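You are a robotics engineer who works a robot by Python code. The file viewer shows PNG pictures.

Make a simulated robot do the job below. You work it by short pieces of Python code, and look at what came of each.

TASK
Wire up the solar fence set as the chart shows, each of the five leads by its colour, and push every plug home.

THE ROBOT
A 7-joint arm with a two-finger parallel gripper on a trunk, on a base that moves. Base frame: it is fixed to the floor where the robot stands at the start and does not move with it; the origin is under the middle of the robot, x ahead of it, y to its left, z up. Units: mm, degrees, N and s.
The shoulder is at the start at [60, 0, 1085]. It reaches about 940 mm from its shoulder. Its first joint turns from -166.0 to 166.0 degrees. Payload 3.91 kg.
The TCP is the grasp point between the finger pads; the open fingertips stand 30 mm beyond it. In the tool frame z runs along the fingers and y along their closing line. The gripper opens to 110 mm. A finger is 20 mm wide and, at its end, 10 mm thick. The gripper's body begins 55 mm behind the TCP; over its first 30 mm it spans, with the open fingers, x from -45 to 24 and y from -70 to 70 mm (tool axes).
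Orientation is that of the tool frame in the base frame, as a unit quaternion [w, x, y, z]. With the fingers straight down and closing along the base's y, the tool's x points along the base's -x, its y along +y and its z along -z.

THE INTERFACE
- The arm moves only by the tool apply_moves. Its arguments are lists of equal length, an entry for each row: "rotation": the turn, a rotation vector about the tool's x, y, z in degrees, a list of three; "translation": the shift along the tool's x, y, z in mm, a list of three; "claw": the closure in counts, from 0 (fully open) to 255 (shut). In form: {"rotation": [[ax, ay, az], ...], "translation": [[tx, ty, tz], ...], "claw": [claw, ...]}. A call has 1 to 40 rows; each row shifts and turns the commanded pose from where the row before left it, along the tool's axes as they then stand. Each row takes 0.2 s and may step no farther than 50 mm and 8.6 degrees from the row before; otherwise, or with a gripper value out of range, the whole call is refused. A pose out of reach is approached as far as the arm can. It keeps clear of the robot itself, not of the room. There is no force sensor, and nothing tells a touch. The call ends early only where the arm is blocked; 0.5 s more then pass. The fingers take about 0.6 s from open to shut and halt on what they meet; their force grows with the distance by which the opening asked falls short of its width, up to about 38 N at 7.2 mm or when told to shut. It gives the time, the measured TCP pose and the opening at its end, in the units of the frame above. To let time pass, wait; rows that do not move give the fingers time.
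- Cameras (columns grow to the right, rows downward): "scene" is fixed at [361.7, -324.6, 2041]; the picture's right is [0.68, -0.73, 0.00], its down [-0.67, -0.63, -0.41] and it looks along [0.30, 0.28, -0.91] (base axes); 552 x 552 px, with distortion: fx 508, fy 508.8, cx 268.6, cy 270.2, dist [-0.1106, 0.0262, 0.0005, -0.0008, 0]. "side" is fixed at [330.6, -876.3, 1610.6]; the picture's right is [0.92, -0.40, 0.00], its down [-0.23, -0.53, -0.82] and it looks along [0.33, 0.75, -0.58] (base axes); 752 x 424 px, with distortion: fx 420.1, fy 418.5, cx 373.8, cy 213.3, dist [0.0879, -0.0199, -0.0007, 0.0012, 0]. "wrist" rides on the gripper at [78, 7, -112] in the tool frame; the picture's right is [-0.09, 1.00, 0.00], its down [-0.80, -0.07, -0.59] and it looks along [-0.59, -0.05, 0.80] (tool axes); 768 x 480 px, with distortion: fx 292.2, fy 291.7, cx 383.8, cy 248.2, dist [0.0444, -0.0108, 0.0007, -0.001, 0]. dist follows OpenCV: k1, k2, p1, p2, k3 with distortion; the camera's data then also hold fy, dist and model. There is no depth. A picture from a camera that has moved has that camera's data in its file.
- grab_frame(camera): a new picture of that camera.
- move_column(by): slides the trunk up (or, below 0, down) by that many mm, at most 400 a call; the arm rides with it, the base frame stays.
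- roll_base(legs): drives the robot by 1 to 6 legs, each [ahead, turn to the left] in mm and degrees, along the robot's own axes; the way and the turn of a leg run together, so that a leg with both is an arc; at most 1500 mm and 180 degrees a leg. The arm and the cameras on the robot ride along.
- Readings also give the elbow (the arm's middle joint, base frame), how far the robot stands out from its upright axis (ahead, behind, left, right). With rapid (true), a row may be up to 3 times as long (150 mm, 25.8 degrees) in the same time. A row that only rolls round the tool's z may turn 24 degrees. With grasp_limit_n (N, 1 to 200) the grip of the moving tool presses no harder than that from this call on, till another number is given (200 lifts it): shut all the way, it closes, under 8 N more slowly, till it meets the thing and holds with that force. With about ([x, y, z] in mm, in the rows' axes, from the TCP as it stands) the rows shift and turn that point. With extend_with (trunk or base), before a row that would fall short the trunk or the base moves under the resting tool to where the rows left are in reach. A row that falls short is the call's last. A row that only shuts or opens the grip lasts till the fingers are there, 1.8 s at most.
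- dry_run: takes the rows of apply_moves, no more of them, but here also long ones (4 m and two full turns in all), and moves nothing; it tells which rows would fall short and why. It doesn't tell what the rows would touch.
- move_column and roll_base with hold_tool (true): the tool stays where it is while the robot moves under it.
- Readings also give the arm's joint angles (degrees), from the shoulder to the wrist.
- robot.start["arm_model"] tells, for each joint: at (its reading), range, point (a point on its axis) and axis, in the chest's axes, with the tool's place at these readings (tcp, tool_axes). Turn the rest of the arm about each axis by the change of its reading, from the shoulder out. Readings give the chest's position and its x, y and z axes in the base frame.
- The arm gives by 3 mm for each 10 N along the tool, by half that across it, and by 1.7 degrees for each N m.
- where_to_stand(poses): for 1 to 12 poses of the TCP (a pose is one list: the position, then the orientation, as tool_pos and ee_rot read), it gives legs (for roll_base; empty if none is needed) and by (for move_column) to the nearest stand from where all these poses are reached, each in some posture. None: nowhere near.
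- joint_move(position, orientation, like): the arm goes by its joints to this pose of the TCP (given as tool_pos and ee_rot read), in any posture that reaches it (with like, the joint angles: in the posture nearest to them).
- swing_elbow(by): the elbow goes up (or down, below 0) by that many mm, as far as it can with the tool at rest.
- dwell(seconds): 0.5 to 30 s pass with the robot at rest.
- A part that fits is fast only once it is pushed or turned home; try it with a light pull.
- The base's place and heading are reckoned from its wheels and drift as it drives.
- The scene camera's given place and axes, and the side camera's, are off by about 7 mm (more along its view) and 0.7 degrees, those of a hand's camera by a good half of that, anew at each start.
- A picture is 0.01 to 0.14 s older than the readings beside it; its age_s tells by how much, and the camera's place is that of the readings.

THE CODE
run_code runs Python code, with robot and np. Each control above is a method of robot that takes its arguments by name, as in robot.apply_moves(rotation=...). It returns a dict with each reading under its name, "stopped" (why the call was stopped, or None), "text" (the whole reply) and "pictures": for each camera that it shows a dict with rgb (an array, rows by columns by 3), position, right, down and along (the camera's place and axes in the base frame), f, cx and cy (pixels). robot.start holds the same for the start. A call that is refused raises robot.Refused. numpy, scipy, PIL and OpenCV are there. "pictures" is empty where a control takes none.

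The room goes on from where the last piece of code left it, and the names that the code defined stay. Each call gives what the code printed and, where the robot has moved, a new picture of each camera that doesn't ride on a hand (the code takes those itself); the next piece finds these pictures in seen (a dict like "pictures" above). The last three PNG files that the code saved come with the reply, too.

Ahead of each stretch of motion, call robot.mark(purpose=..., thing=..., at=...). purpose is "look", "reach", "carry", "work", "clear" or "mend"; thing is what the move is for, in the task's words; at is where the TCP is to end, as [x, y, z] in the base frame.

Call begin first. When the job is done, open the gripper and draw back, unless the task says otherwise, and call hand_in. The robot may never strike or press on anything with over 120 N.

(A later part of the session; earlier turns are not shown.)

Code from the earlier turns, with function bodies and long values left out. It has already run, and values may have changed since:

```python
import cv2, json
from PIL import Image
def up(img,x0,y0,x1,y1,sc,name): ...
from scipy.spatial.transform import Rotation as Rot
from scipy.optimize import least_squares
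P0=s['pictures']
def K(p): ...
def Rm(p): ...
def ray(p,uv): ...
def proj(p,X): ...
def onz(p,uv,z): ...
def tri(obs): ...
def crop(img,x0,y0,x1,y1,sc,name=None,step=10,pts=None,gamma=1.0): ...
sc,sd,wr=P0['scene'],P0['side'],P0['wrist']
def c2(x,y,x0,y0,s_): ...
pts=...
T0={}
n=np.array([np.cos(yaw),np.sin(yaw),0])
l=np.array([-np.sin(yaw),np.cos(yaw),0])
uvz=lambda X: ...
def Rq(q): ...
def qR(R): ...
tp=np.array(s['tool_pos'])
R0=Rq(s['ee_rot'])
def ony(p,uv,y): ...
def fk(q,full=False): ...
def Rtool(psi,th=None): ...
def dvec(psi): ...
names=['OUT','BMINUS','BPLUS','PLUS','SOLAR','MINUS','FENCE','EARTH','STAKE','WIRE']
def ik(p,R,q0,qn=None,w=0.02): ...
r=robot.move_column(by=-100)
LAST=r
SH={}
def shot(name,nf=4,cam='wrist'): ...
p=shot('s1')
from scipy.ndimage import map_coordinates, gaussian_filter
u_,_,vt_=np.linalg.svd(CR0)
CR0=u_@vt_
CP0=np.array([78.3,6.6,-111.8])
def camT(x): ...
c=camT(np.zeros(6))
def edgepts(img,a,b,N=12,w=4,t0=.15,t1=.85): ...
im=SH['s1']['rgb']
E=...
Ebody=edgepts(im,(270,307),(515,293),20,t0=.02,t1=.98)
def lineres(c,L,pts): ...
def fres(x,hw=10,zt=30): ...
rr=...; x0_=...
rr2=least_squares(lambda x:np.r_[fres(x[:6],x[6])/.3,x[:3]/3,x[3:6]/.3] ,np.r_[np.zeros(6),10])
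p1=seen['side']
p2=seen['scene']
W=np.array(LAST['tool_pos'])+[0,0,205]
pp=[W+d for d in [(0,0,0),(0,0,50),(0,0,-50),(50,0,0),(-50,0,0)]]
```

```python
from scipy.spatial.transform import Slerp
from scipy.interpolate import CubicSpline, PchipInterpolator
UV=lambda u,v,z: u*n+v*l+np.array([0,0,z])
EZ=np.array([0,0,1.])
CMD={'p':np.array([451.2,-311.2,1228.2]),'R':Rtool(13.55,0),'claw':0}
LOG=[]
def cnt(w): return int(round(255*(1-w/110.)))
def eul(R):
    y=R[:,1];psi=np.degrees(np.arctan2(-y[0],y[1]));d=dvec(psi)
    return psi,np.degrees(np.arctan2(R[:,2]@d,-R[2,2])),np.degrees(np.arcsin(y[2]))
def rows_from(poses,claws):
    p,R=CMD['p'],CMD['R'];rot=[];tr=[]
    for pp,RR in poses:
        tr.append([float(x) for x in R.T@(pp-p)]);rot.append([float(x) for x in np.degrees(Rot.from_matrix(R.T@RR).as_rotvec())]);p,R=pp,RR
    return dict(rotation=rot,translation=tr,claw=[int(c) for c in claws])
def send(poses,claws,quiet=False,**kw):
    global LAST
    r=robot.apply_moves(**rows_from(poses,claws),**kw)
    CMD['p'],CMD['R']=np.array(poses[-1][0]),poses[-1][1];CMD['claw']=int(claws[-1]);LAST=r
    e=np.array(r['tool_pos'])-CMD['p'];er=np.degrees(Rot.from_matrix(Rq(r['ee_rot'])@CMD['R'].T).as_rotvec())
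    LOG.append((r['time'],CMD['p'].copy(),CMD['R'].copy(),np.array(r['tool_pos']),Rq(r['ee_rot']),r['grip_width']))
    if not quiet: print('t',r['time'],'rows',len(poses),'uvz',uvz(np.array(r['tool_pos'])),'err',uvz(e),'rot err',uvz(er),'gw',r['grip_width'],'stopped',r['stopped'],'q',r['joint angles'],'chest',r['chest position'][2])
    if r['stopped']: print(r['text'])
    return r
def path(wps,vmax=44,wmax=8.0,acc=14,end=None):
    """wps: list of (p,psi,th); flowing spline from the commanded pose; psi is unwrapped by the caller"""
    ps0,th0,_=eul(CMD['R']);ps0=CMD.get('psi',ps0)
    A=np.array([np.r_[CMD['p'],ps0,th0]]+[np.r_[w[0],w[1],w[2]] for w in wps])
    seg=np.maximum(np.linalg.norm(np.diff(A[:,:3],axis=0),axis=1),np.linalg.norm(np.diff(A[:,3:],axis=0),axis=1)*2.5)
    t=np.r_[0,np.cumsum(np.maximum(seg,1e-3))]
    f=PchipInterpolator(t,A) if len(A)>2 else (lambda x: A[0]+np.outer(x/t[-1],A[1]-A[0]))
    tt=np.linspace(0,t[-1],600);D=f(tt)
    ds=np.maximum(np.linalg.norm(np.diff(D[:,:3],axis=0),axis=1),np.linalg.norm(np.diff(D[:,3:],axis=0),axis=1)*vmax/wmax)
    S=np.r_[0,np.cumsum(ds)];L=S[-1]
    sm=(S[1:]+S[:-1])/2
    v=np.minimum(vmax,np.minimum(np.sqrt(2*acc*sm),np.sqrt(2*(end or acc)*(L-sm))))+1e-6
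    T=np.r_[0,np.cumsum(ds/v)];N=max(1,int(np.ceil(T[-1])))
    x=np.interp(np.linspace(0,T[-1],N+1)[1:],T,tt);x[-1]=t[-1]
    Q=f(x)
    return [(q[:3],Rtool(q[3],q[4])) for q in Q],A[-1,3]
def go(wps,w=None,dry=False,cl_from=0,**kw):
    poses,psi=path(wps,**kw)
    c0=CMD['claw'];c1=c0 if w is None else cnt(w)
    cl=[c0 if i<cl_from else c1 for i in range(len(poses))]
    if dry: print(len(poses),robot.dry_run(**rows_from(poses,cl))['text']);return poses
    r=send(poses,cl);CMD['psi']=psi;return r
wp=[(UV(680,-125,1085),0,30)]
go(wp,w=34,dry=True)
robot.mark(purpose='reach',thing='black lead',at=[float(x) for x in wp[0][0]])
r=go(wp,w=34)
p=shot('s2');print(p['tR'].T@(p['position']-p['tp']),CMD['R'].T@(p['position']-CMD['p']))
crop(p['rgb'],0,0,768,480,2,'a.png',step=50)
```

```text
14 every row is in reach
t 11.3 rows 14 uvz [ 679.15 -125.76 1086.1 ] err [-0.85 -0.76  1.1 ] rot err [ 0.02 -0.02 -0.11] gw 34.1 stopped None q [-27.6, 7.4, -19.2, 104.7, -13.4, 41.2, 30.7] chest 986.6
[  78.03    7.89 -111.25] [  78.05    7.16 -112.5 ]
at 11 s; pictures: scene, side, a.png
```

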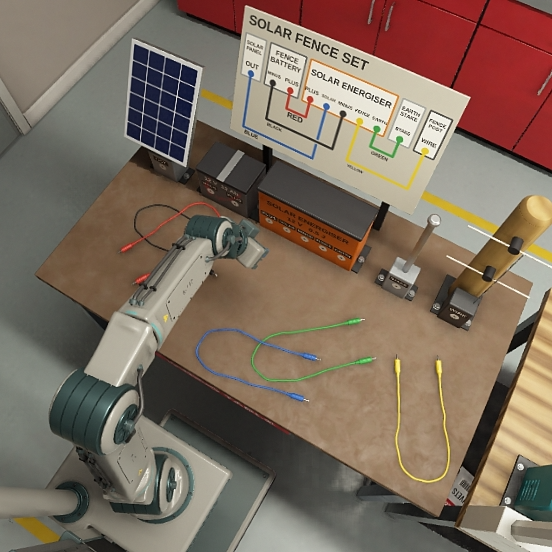

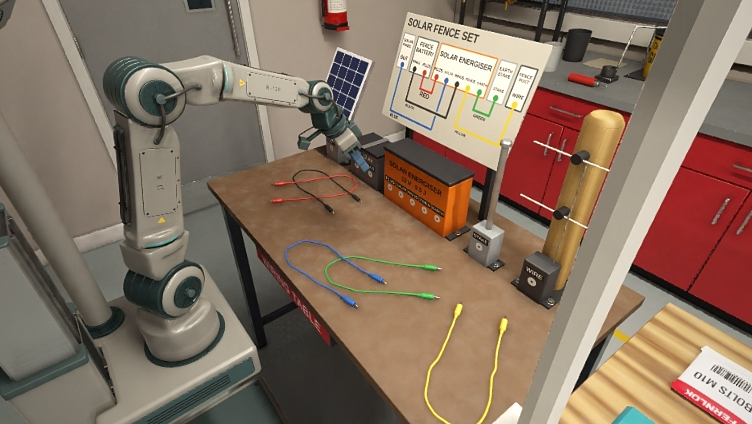

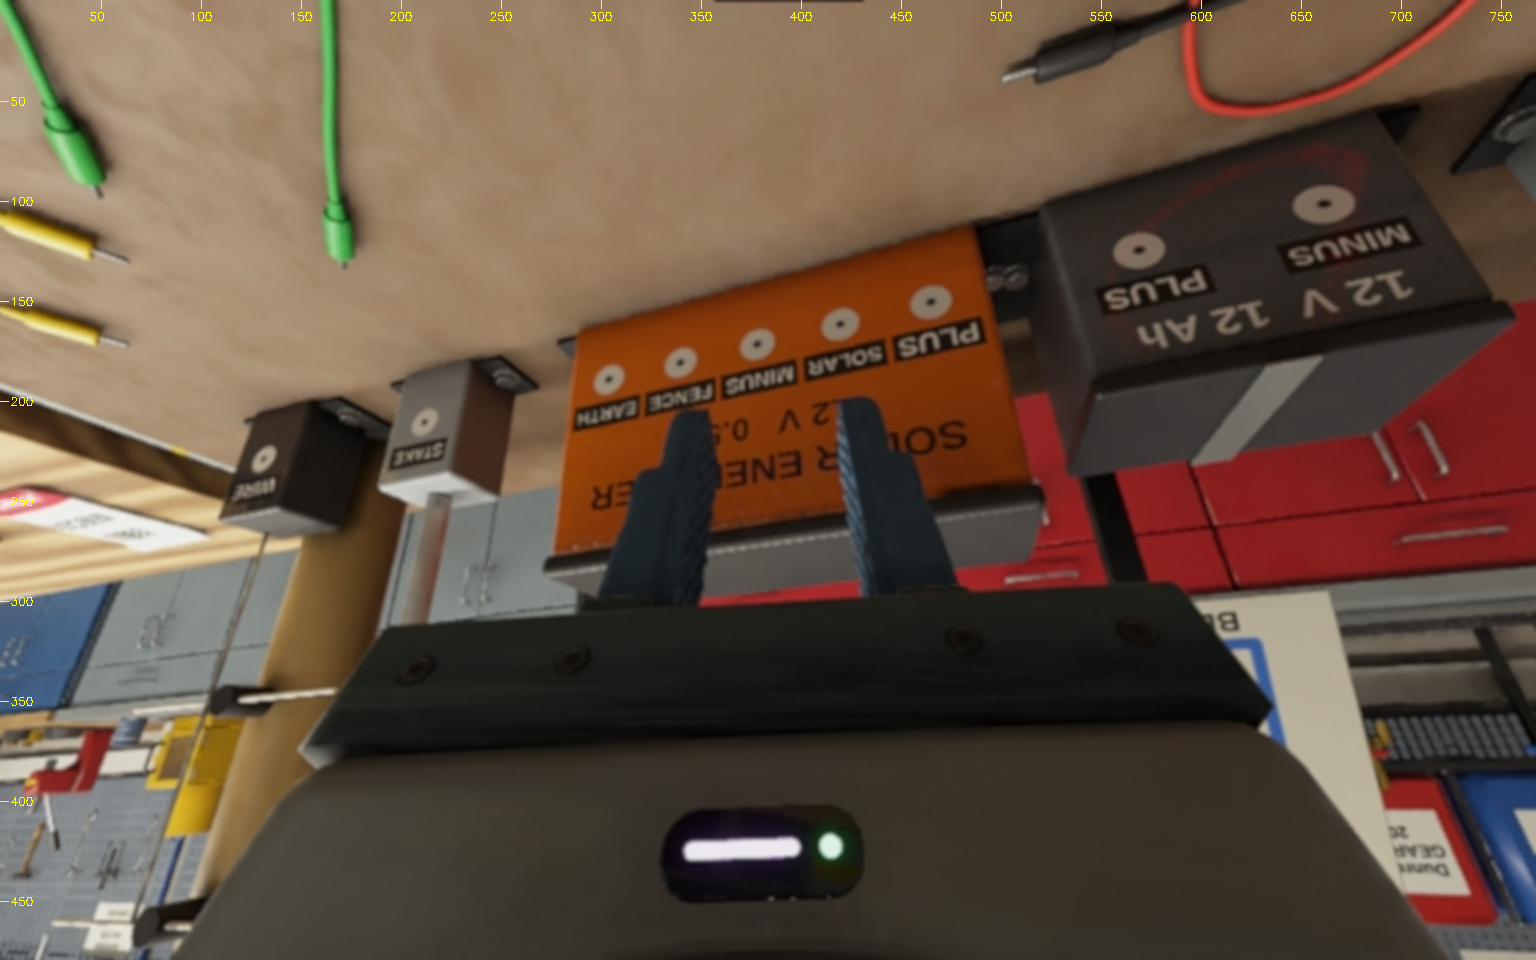

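```python
HE=np.array([4.2,-0.3,1.3,0.38,-0.28,0.03])
def toolpose(p):
    # tool pose implied by the picture's own camera data
    R=Rm(p).T@CR0; return np.array(p['position'])-R@CP0,R
def wc(p,he=None,dx=None):
    he=HE if he is None else he
    t,R=toolpose(p)
    if dx is None: dx=p.get('dx')
    if dx is not None: t=t+dx[:3];R=Rot.from_rotvec(np.radians(dx[3:])).as_matrix()@R
    c=camT(he);o=dict(c);o['position']=t+R@c['position']
    for k in('right','down','along'): o[k]=R@c[k]
    o['rgb']=p['rgb'];return o
def onu(c,uv,u):
    d=ray(c,uv);o=c['position'];return o+d*(u-o@n)/(d@n)
def ring(c,uv0,u=817.5,r0=12.,fixr=False,angs=None,dbg=False,win=3.5):
    g=c['rgb'].astype(float)[...,2]*.7+c['rgb'].astype(float)[...,1]*.3
    X=onu(c,uv0,u);r=r0
    an=np.radians(np.arange(0,360,7.5) if angs is None else angs)
    for it in range(4):
        pts=[];rs=np.arange(r-win,r+win+.01,.1)
        for a in an:
            e=np.cos(a)*l+np.sin(a)*EZ
            uv=proj(c,X+rs[:,None]*e);pr=map_coordinates(g,[uv[:,1],uv[:,0]],order=1)
            A=pr[:6].mean();B=pr[-6:].mean()
            if A-B<12: continue
            f=np.clip((pr-B)/(A-B),-.2,1.2);rr=rs[0]+f.mean()*(rs[-1]-rs[0])
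            pts.append([rr*np.cos(a),rr*np.sin(a)])
        pts=np.array(pts)
        if len(pts)<6: return None
        o=least_squares(lambda x:np.r_[np.linalg.norm(pts-x[:2],axis=1)-x[2],(x[2]-r0)*(3 if fixr else 0.001)],[0,0,r],loss='cauchy',f_scale=.15)
        P3=X+pts[:,:1]*l+pts[:,1:]*EZ
        X=X+o.x[0]*l+o.x[1]*EZ;r=o.x[2]
    if dbg: return proj(c,X),X,r,np.median(abs(o.fun)),proj(c,P3)
    return proj(c,X),X,r,np.median(abs(o.fun))
OBS=[] # (shot, feature, uv, sigma)
g2={'WIRE':(263,459),'STAKE':(424,422),'EARTH':(608,379),'FENCE':(680,362),'MINUS':(757,344),'SOLAR':(840,324),'PLUS':(931,302),'BPLUS':(1139,250),'BMINUS':(1323,204)}
c=wc(SH['s2'])
for k,v in g2.items():
    o=ring(c,c2(*v,0,0,2));print(k,o[0],uvz(o[1]),o[2].round(2),o[3].round(2));OBS.append(('s2',k,o[0],.3))
c=wc(SH['s1'])
for k,v in {'BMINUS':(1286,638),'OUT':(1448,632)}.items():
    o=ring(c,c2(*v,0,0,2));print(k,o[0],uvz(o[1]),o[2].round(2),o[3].round(2));OBS.append(('s1',k,o[0],.4))
crop(SH['s2']['rgb'],480,0,660,80,8,'a.png',gamma=.7)
crop(SH['s2']['rgb'],0,40,200,190,6,'b.png')
crop(SH['s1']['rgb'],290,160,450,300,8,'c.png')
```

```text
WIRE [131.54 229.02] [ 817.5  -553.79  927.02] 10.86 0.12
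STAKE [211.88 210.72] [ 817.5  -409.29  927.31] 10.41 0.06
EARTH [304.04 189.31] [ 817.5  -268.87  927.4 ] 10.57 0.05
FENCE [339.8  180.85] [ 817.5  -220.63  927.43] 10.49 0.05
MINUS [378.17 171.74] [ 817.5  -172.45  927.56] 10.47 0.06
SOLAR [419.65 161.71] [ 817.5  -124.32  927.61] 10.52 0.05
PLUS [464.89 150.63] [817.5  -76.23 927.68] 10.49 0.04
BPLUS [568.89 124.79] [817.5   18.9  927.85] 10.37 0.05
BMINUS [661.27 101.67] [817.5   88.94 927.94] 10.35 0.04
BMINUS [642.82 319.16] [817.5   83.66 927.74] 11.1 0.12
OUT [723.92 316.2 ] [817.5  233.88 928.72] 11.29 0.15
at 11 s; pictures: a.png, b.png, c.png
```

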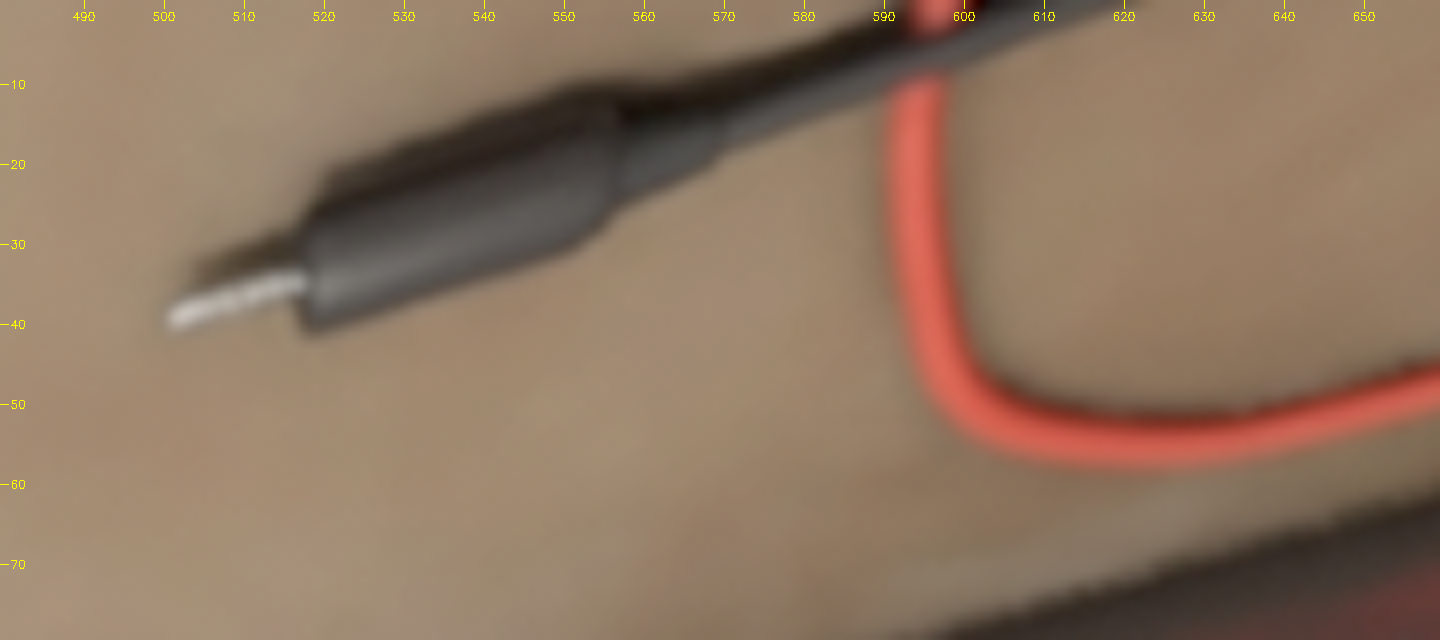

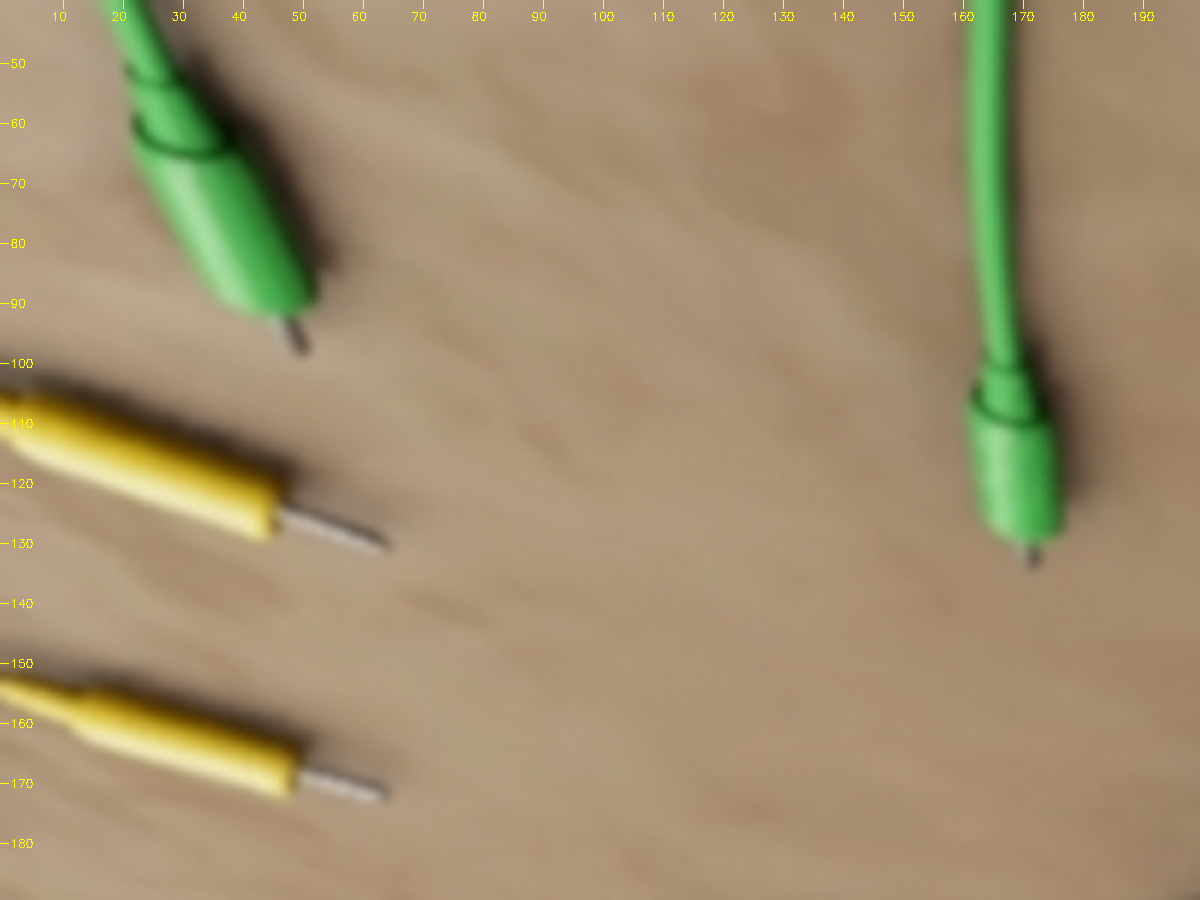

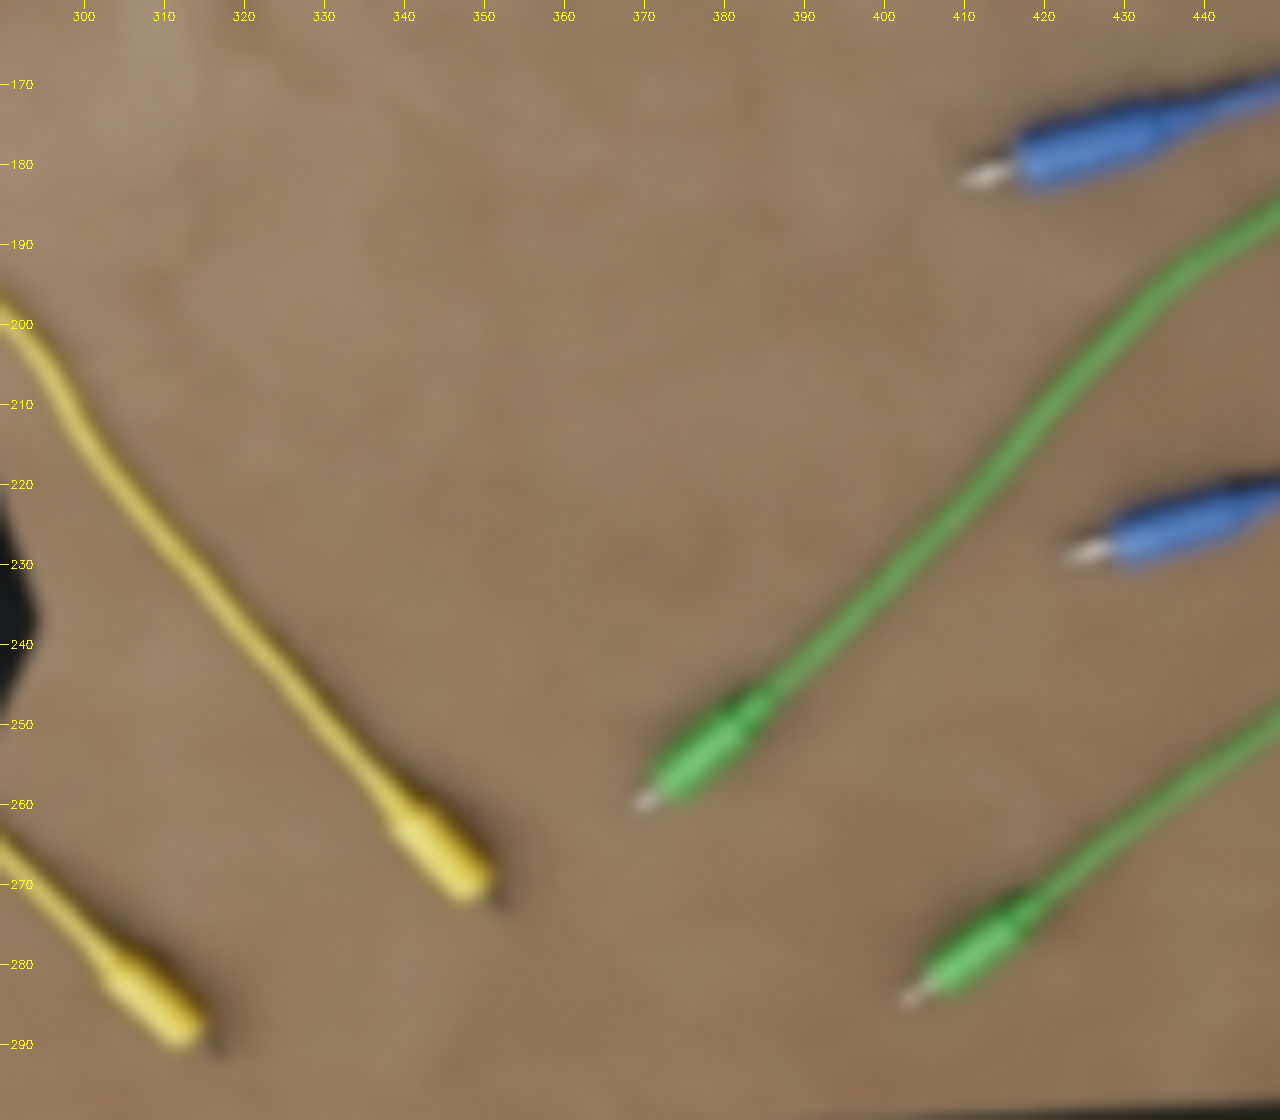

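```python
for k,v in {'grnB_tip':(634,810),'grnA_tip':(899,1004),'yelA_tip':(505,909),'yelB_tip':(224,1055),'bluA_tip':(1065,557)}.items(): OBS.append(('s1',k,np.array(c2(*v,290,160,8)),.6))
for k,v in {'grnB_tip':(304,354),'grnA_tip':(1034,567),'yelA_tip':(388,546),'yelB_tip':(388,794)}.items(): OBS.append(('s2',k,np.array(c2(*v,0,40,6)),.7))
OBS.append(('s2','blkA_tip',np.array(c2(168,321,480,0,8)),.7))
OBS.append(('s1','blkB_tip',np.array(c2(980,586,470,170,8)),.7))
FOBS=[]
for k in names+['grnB_tip','grnA_tip','yelA_tip','yelB_tip','bluA_tip','blkA_tip','blkB_tip']:
    sg=.25 if k in names else .6
    FOBS+= [('scene',k,np.array(pts[k][0]),sg),('side',k,np.array(pts[k][1]),sg)]
def fc(nm,x):
    p=dict(P0[nm]);R=Rm(p)@Rot.from_rotvec(np.radians(x[3:])).as_matrix().T
    p['position']=p['position']+x[:3];p['right'],p['down'],p['along']=R;return p
FEAT={k:T0[k].copy() for k in T0}
SP=0.3;SR=0.06
def ba(verbose=True):
    global HE,FX,YAW,SOCK,ZT,FCAM
    shots=sorted({o[0] for o in OBS});feats=sorted({o[1] for o in OBS+FOBS}-set(names))
    def unpack(x):
        he=x[:6];hw=x[6];fx={'scene':x[7:13],'side':x[13:19]};yw,u0,z0,zt=x[19:23]
        nn=dvec(yw);ll=dvec(yw+90);F={}
        for i,k in enumerate(names): F[k]=(u0+x[33+i])*nn+x[23+i]*ll+(z0+x[43+i])*EZ
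        j=53
        for k in feats: F[k]=x[j:j+3];j+=3
        D={}
        for sname in shots: D[sname]=x[j:j+6];j+=6
        return he,hw,fx,F,D,zt
    def res(x,parts=False):
        he,hw,fx,F,D,zt=unpack(x);r=[];det=[]
        for sname in shots:
            c=wc(SH[sname],he,D[sname]);oo=[o for o in OBS if o[0]==sname]
            e=proj(c,np.array([F[o[1]] for o in oo]))-np.array([o[2] for o in oo]);det+=[(sname,o[1],ee) for o,ee in zip(oo,e)]
            r+= [(e/np.array([o[3] for o in oo])[:,None]).ravel(),D[sname][:3]/SP,D[sname][3:]/SR]
        for nm in fx:
            oo=[o for o in FOBS if o[0]==nm];e=proj(fc(nm,fx[nm]),np.array([F[o[1]] for o in oo]))-np.array([o[2] for o in oo]);det+=[(nm,o[1],ee) for o,ee in zip(oo,e)]
            r+=[(e/np.array([o[3] for o in oo])[:,None]).ravel(),fx[nm][:3]/9,fx[nm][3:]/.7]
        r+=[fres(he,hw)/.5,he[:3]/3,he[3:]/.3,x[33:43]/.15,x[43:53]/.15,np.array([F[k][2]-zt for k in feats if k.endswith('_tip')])/.7]
        return det if parts else np.concatenate(r)
    x0=np.r_[HE,9.4,np.zeros(12),13.57,820,925,875,[T0[k]@l for k in names],np.zeros(20),np.concatenate([FEAT[k] for k in feats]),np.zeros(6*len(shots))]
    o=least_squares(res,x0,loss='soft_l1',f_scale=1.5);x=o.x
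    he,hw,fx,F,D,zt=unpack(x);HE=he.copy();FEAT.update(F);YAW=x[19];ZT=zt;FCAM={k:fc(k,fx[k]) for k in fx}
    for sname in shots: SH[sname]['dx']=D[sname]
    sd_=np.sqrt(np.diag(np.linalg.inv(o.jac.T@o.jac)))
    if verbose:
        print('HE',he,'+-',sd_[:6],'hw',round(hw,2));print('yaw,u,z,zplug',x[19:23],'+-',sd_[19:23]);print(fx)
        for k in F: print(k,uvz(F[k]),end='; ')
        print();print({k:v.round(2).tolist() for k,v in D.items()})
        print('big res',[(a,b,e.round(1).tolist()) for a,b,e in res(x,True) if np.abs(e).max()>.7])
ba()
```

```text
HE [ 4.09 -0.17  1.2   0.41 -0.21  0.07] +- [0.29 0.24 0.28 0.07 0.13 0.08] hw 9.44
yaw,u,z,zplug [ 13.34 839.31 909.68 863.36] +- [0.12 1.26 1.02 1.08]
{'scene': array([-1.46, -1.53,  5.8 ,  0.17, -0.31,  0.48]), 'side': array([ 4.05,  3.11, -1.8 , -0.34,  0.1 , -0.3 ])}
OUT [840.35 261.55 909.67]; BMINUS [839.73 103.91 909.68]; BPLUS [839.42  27.88 909.68]; PLUS [839.02 -75.46 909.67]; SOLAR [ 838.82 -127.42  909.69]; MINUS [ 838.62 -179.56  909.69]; FENCE [ 838.39 -231.57  909.67]; EARTH [ 838.2  -283.72  909.68]; STAKE [ 837.6  -435.32  909.68]; WIRE [ 836.98 -590.58  909.68]; blkA_tip [759.3  -32.49 863.38]; blkB_tip [657.19 -29.43 863.34]; bluA_tip [ 597.56 -358.78  863.23]; grnA_tip [ 742.12 -405.34  863.45]; grnB_tip [ 667.57 -471.87  863.51]; yelA_tip [ 699.11 -510.96  863.26]; yelB_tip [ 746.03 -599.29  863.36]; 
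{'s1': [0.01, 0.02, 0.05, -0.0, -0.01, 0.04], 's2': [-0.01, -0.03, -0.05, 0.02, 0.01, -0.04]}
big res []
at 11 s; pictures: none, as the robot has not moved
```

```python
wp=[(UV(750,18,960),-77.5,30)]
go(wp,dry=True)
robot.mark(purpose='reach',thing='black lead, first plug',at=[float(x) for x in wp[0][0]])
r=go(wp)
p=shot('s3');print(p['tR'].T@(p['position']-p['tp']),CMD['R'].T@(p['position']-CMD['p']))
crop(p['rgb'],0,0,768,480,2,'a.png',step=50,pts=proj(wc(p),[FEAT[k] for k in FEAT if k in names[1:] or k.endswith('_tip')]))
```

```text
13 every row is in reach
t 14.2 rows 13 uvz [749.91  19.08 959.2 ] err [-0.09  1.08 -0.8 ] rot err [-0.24  0.22 -0.19] gw 34.1 stopped None q [-40.6, 52.3, -30.3, 57.9, -4.6, 85.0, 110.5] chest 987.0
[  76.28    7.12 -111.06] [  78.07    7.64 -110.55]
at 14 s; pictures: scene, side, a.png
```

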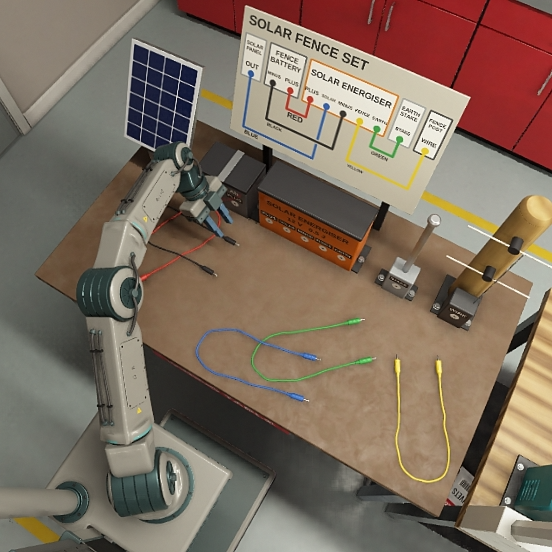

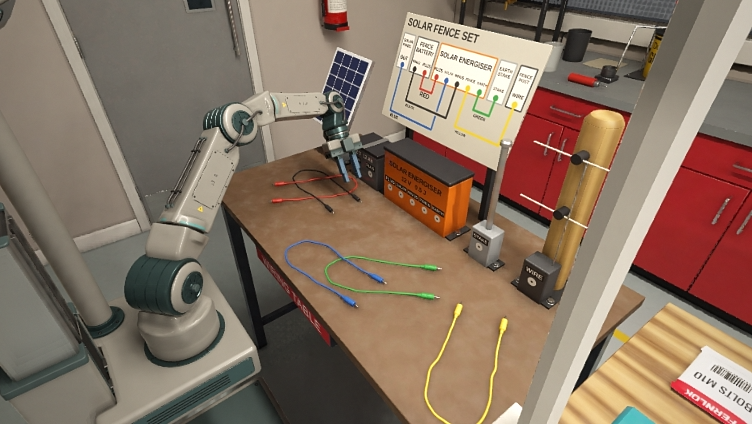

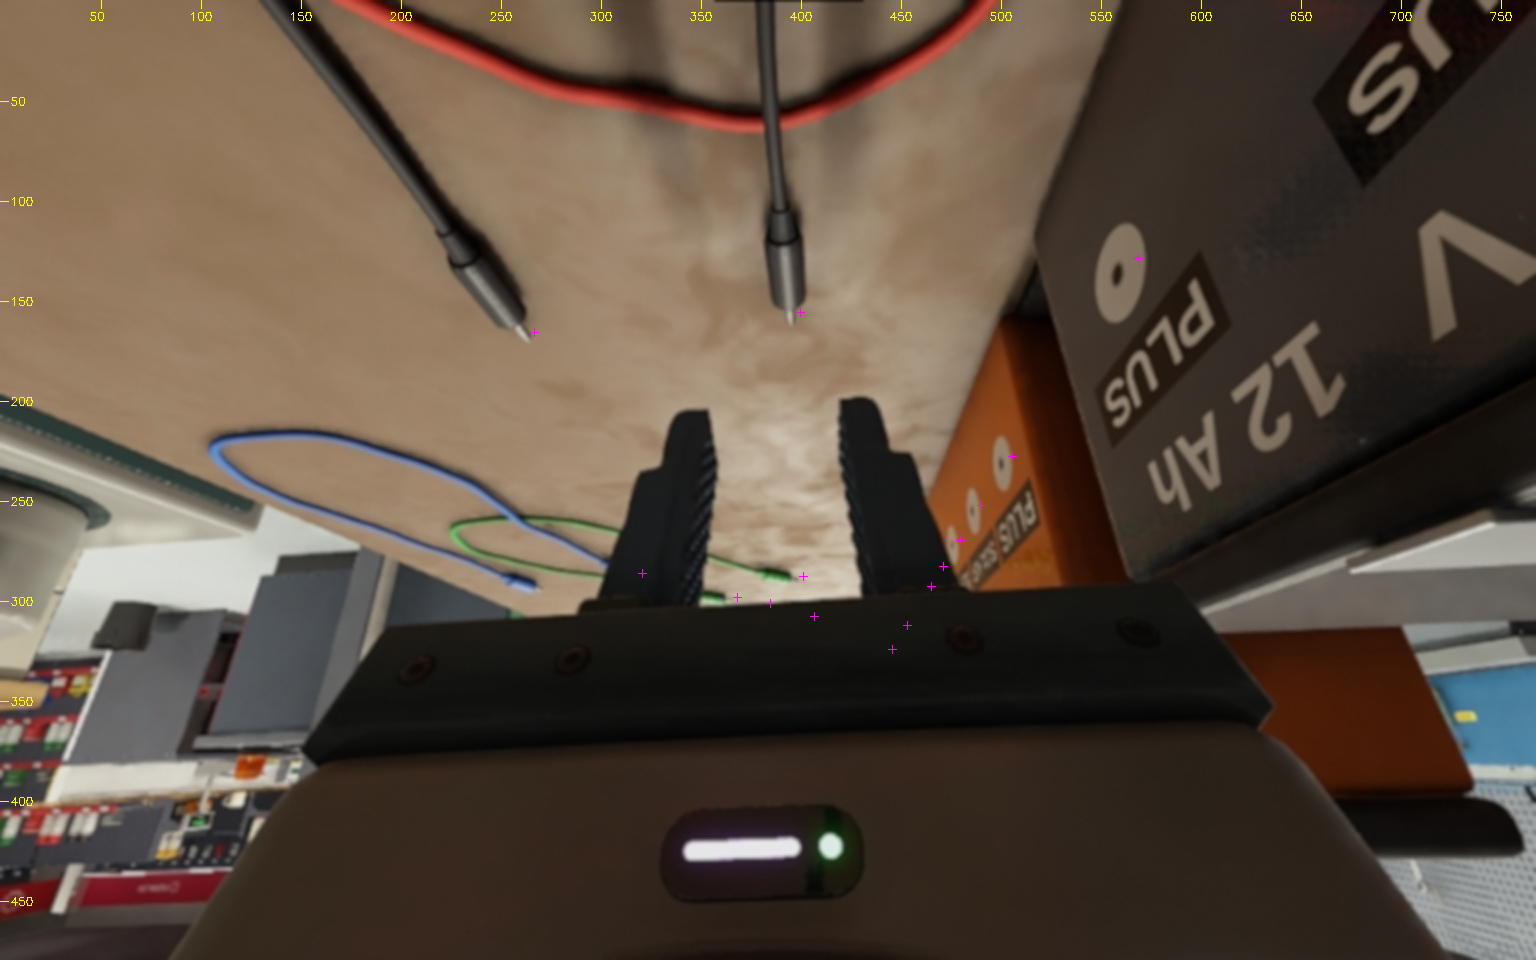

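```python
p=SH['s3'];c=wc(p)
for k,v in {'BPLUS':(1119,273),'PLUS':(1002,463),'SOLAR':(973,510)}.items():
    o=ring(c,c2(*v,0,0,2),u=832,r0=11,win=4);print(k,o[0],uvz(o[1]),o[2].round(2),o[3].round(2));OBS.append(('s3',k,o[0],.4))
crop(p['rgb'],360,90,430,175,12,'a.png',gamma=.7)
crop(p['rgb'],210,105,290,185,12,'b.png',gamma=.7)
crop(p['rgb'],230,250,420,310,7,'c.png',gamma=.7)
```

```text
BPLUS [558.72 136.89] [832.    31.02 916.42] 10.67 0.08
PLUS [500.45 231.41] [832.   -68.36 915.67] 10.95 0.19
SOLAR [486.01 254.91] [ 832.   -119.13  915.18] 11.07 0.21
at 14 s; pictures: a.png, b.png, c.png
```

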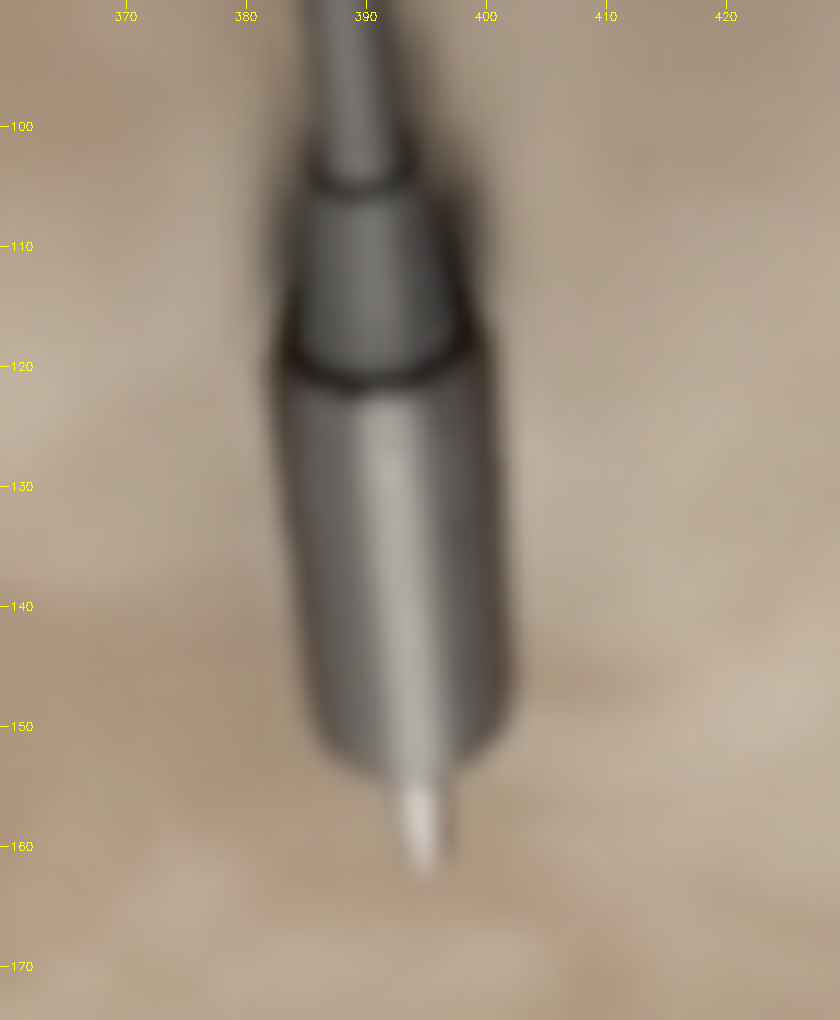

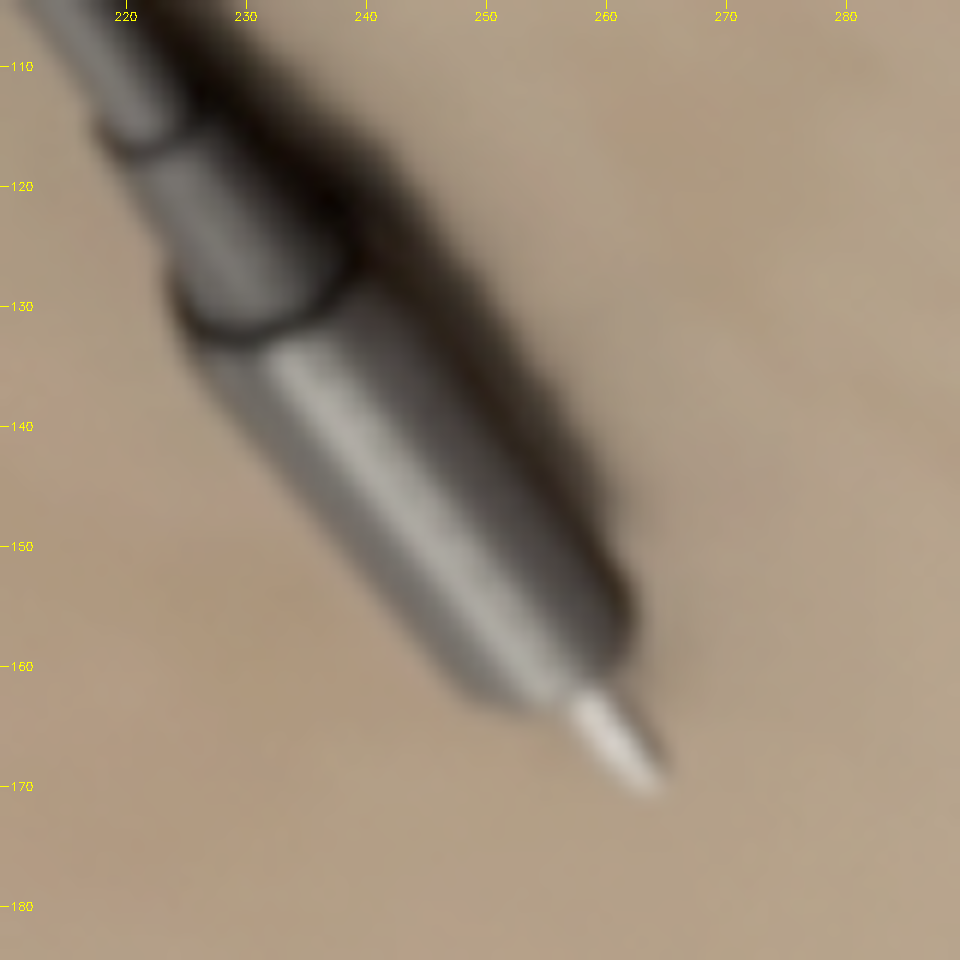

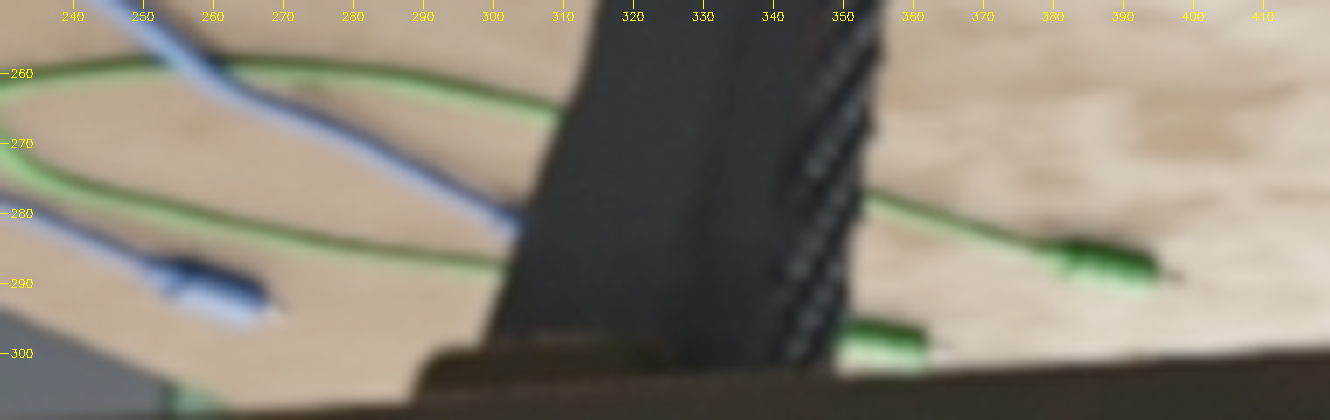

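```python
OBS+=[('s3','blkA_tip',np.array(c2(428,868,360,90,12)),.7),('s3','blkB_tip',np.array(c2(657,784,210,105,12)),.7),('s3','grnA_tip',np.array(c2(1181,278,230,250,7)),.7),('s3','bluB_tip',np.array(c2(284,317,230,250,7)),.8),('s1','bluB_tip',np.array(c2(961,182,290,160,8)),.6)]
FOBS+=[('scene','bluB_tip',np.array(c2(645,505,180,300,5)),.6)]
FEAT['bluB_tip']=np.array([570,-260,870.])
ba()
```

```text
HE [ 3.96 -0.32  1.    0.41 -0.13 -0.01] +- [0.21 0.22 0.23 0.06 0.08 0.07] hw 9.44
yaw,u,z,zplug [ 13.45 835.49 911.69 865.97] +- [0.11 0.44 0.47 0.62]
{'scene': array([-0.55,  2.14,  0.77,  0.05, -0.28,  0.53]), 'side': array([ 4.41,  8.23, -3.77, -0.39,  0.07, -0.25])}
OUT [836.03 258.22 911.69]; BMINUS [835.72 101.33 911.7 ]; BPLUS [835.55  26.13 911.72]; PLUS [835.31 -76.17 911.68]; SOLAR [ 835.2  -127.65  911.68]; MINUS [ 835.13 -179.34  911.7 ]; FENCE [ 835.   -230.94  911.68]; EARTH [ 834.9  -282.72  911.69]; STAKE [ 834.58 -433.35  911.68]; WIRE [ 834.24 -587.73  911.69]; blkA_tip [755.69 -34.04 866.54]; blkB_tip [655.02 -30.85 865.75]; bluA_tip [ 595.65 -358.2   865.83]; bluB_tip [ 496.19 -379.35  866.19]; grnA_tip [ 739.39 -403.73  865.95]; grnB_tip [ 665.85 -470.25  865.94]; yelA_tip [ 697.17 -509.06  865.72]; yelB_tip [ 743.77 -596.8   865.87]; 
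{'s1': [0.11, 0.15, 0.02, 0.0, -0.03, 0.03], 's2': [-0.37, -0.43, 0.05, -0.04, 0.03, -0.11], 's3': [0.19, 0.17, -0.07, 0.0, -0.01, 0.07]}
big res [('s1', 'grnA_tip', [0.9, -0.1]), ('s3', 'grnA_tip', [1.1, 0.2])]
at 14 s; pictures: none, as the robot has not moved
```

```python
c=wc(SH['s3'])
zt=866.2
tip=onz(c,(395.2,161.8),zt+.5);fr=onz(c,(394,154.3),zt+6);rr_=onz(c,(391,122),zt+6);cr=onz(c,(389.3,105.3),zt+3.2)
print(uvz(tip),uvz(fr),uvz(rr_),uvz(cr))
print(np.linalg.norm(onz(c,(381.8,122),zt)-onz(c,(400.3,120.5),zt)),np.linalg.norm(onz(c,(385.3,147),zt)-onz(c,(402.2,145.8),zt)))
PD=dict(rb=6.,Lb=30.,Lp=16.,rp=1.8,Lc=12.)
def plug_outline(c,F,d,N=24):
    d=d/np.linalg.norm(d);a=np.cross(d,c['position']-F);a/=np.linalg.norm(a);b=np.cross(a,d)
    an=np.linspace(0,2*np.pi,N*2,endpoint=False);cir=np.cos(an)[:,None]*a+np.sin(an)[:,None]*b
    P=[F+PD['rb']*cir,F-PD['Lb']*d+PD['rb']*cir[:N+1]]
    for sg in(-1,1):
        P.append(F-np.linspace(0,PD['Lb'],14)[:,None]*d+sg*PD['rb']*a)
        P.append(F+np.linspace(0,PD['Lp'],8)[:,None]*d+sg*PD['rp']*a)
    P.append(F+PD['Lp']*d+PD['rp']*cir[::4]);P.append(F-(PD['Lb']+PD['Lc'])*d+3.2*cir[:N+1:3])
    return proj(c,np.concatenate(P))
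def show(c,P,name=None,m=14,S=700,gamma=.7,both=True):
    x0,y0=np.floor(P.min(0)-m).astype(int);x1,y1=np.ceil(P.max(0)+m).astype(int);x0=max(x0,0);y0=max(y0,0)
    k=max(2,int(S/max(x1-x0,y1-y0)));im=crop(c['rgb'],x0,y0,x1,y1,k,gamma=gamma);im0=im.copy()
    for u,v in P: cv2.circle(im,(int((u-x0+.5)*k),int((v-y0+.5)*k)),1,(255,0,255),-1)
    if both: im=np.hstack([im0,im])
    if name: Image.fromarray(im).save(name)
    return im
d=tip-cr;d[2]=0;d/=np.linalg.norm(d);print(np.degrees(np.arctan2(d[1],d[0])))
F=fr-6*EZ
show(c,plug_outline(c,F,d),'a.png')
c_=wc(SH['s2']);show(c_,plug_outline(c_,F,d),'b.png')
c_=wc(SH['s2']);dd=dvec(41);show(c_,plug_outline(c_,FEAT['yelA_tip']-16*dd,dd),'c.png')
```

```text
[755.65 -34.24 866.7 ] [755.48 -19.6  872.2 ] [755.62   9.02 872.2 ] [755.51  18.63 869.4 ]
11.751906320074811 11.934772196898663
-76.27687583167787
at 14 s; pictures: a.png, b.png, c.png
```

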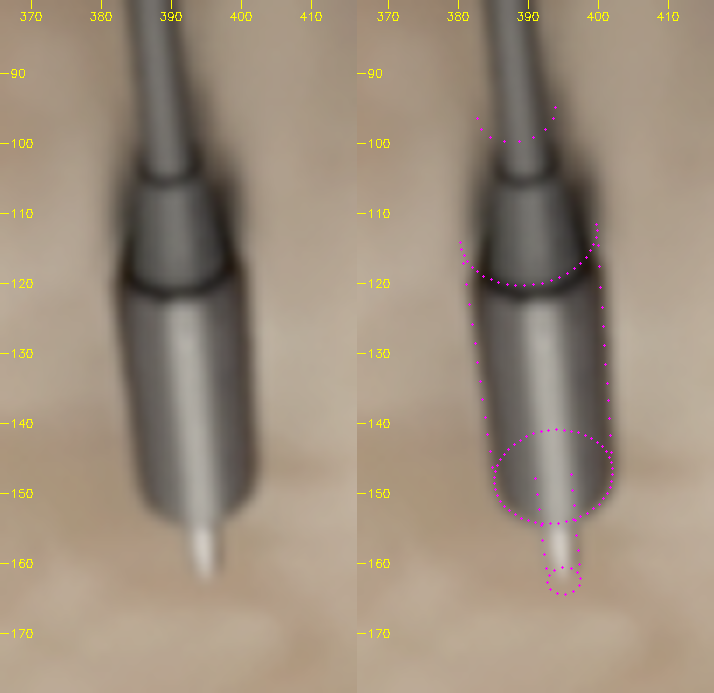

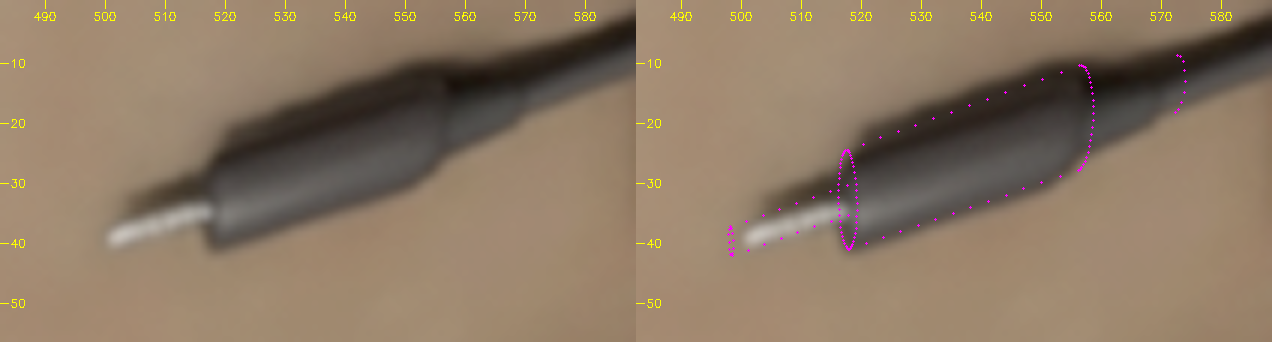

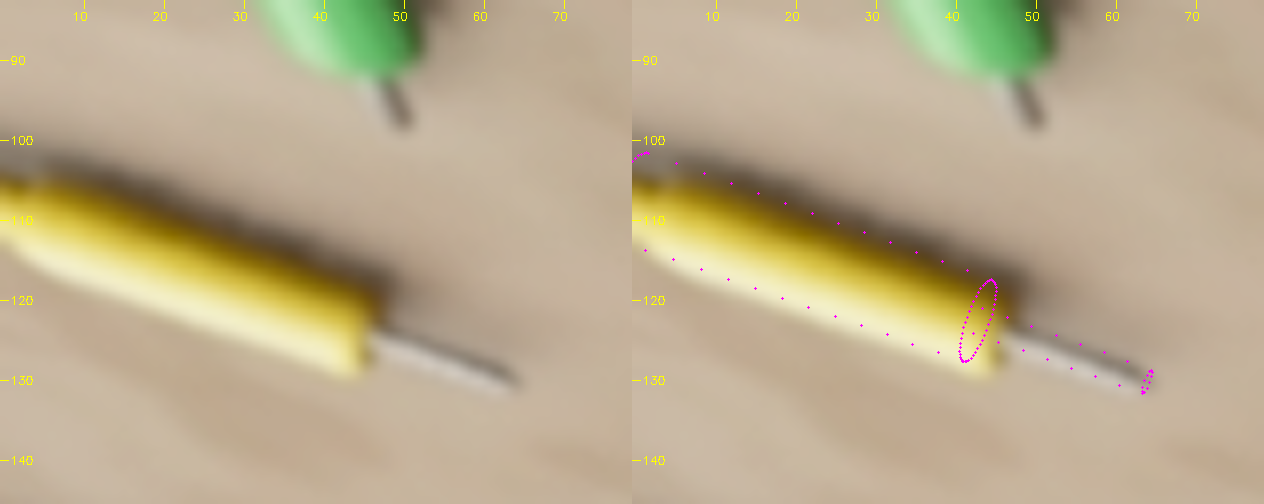

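```python
PD=dict(rb=6.,Lb=28.3,Lp=14.,rp=1.75,Lc=10.)
new=np.array([77.95,7.0,-111.75]);HE[:3]+=CP0-new;CP0=new
SP=0.45;SR=0.08
ba()
def actual(p):
    t,R=toolpose(p);dx=p.get('dx',np.zeros(6))
    return t+dx[:3],Rot.from_rotvec(np.radians(dx[3:])).as_matrix()@R
c=wc(SH['s3']);F=onz(c,(394,154.3),ZT+6.2)-6.2*EZ;print('face',uvz(F))
t,R=actual(SH['s3']);off=t-CMD['p'];print('off',uvz(off),eul(R))
def Ft(back=21.5,h=4.8,th=30):
    th=np.radians(th);return np.array([10,0,30.])+back*np.array([-np.cos(th),0,np.sin(th)])+h*np.array([-np.sin(th),0,-np.cos(th)])
psi=-76.3
tgt=F*[1,1,0]+ZT*EZ-Rtool(psi)@Ft()-off*.7
print(uvz(tgt))
robot.mark(purpose='reach',thing='black lead, first plug',at=[float(x) for x in tgt])
r=go([(tgt+[0,0,22]-3*dvec(psi),psi,30),(tgt,psi,30)],acc=10,end=4)
p=shot('s4');t,R=actual(p);print(uvz(t-CMD['p']),eul(R))
c=wc(p);show(c,plug_outline(c,F,dvec(psi)),'a.png',m=40)
```

```text
HE [ 4.24 -0.74  0.94  0.4  -0.1   0.  ] +- [0.23 0.26 0.24 0.07 0.1  0.08] hw 9.46
yaw,u,z,zplug [ 13.39 835.54 911.1  865.44] +- [0.12 0.58 0.58 0.7 ]
{'scene': array([-0.42,  0.44,  1.54,  0.1 , -0.24,  0.5 ]), 'side': array([ 4.39,  7.09, -3.48, -0.37,  0.14, -0.28])}
OUT [836.35 258.5  911.1 ]; BMINUS [835.87 101.41 911.11]; BPLUS [835.63  26.01 911.12]; PLUS [835.3  -76.52 911.1 ]; SOLAR [ 835.14 -128.09  911.1 ]; MINUS [ 835.   -179.87  911.11]; FENCE [ 834.82 -231.55  911.09]; EARTH [ 834.67 -283.39  911.1 ]; STAKE [ 834.19 -434.15  911.09]; WIRE [ 833.69 -588.62  911.1 ]; blkA_tip [755.48 -34.22 865.92]; blkB_tip [654.67 -30.84 865.23]; bluA_tip [ 595.25 -358.61  865.32]; bluB_tip [ 495.77 -379.73  865.65]; grnA_tip [ 738.91 -404.38  865.42]; grnB_tip [ 665.18 -470.86  865.47]; yelA_tip [ 696.52 -509.7   865.23]; yelB_tip [ 743.13 -597.5   865.35]; 
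{'s1': [0.14, 0.21, 0.01, -0.01, -0.03, 0.03], 's2': [-0.54, -0.58, 0.14, -0.04, 0.03, -0.12], 's3': [0.3, 0.23, -0.14, 0.0, -0.02, 0.09]}
big res [('s1', 'grnA_tip', [0.8, -0.1]), ('s3', 'grnA_tip', [0.9, 0.2])]
face [755.25 -19.61 865.44]
off [ 0.42 -0.6  -0.62] (np.float64(-77.56897225926315), np.float64(30.279940675539855), np.float64(-0.19635765509469819))
[754.9    8.65 892.06]
t 16.1 rows 7 uvz [752.91   7.65 892.  ] err [-1.98 -1.   -0.06] rot err [-0.19  0.13 -0.11] gw 34.1 stopped None q [-40.3, 55.7, -29.5, 63.1, -4.2, 76.3, 111.5] chest 987.0
[ 0.56 -1.42 -0.5 ] (np.float64(-76.33332650421039), np.float64(30.435679823976233), np.float64(-0.18464595378791152))
at 16 s; pictures: scene, side, a.png
```

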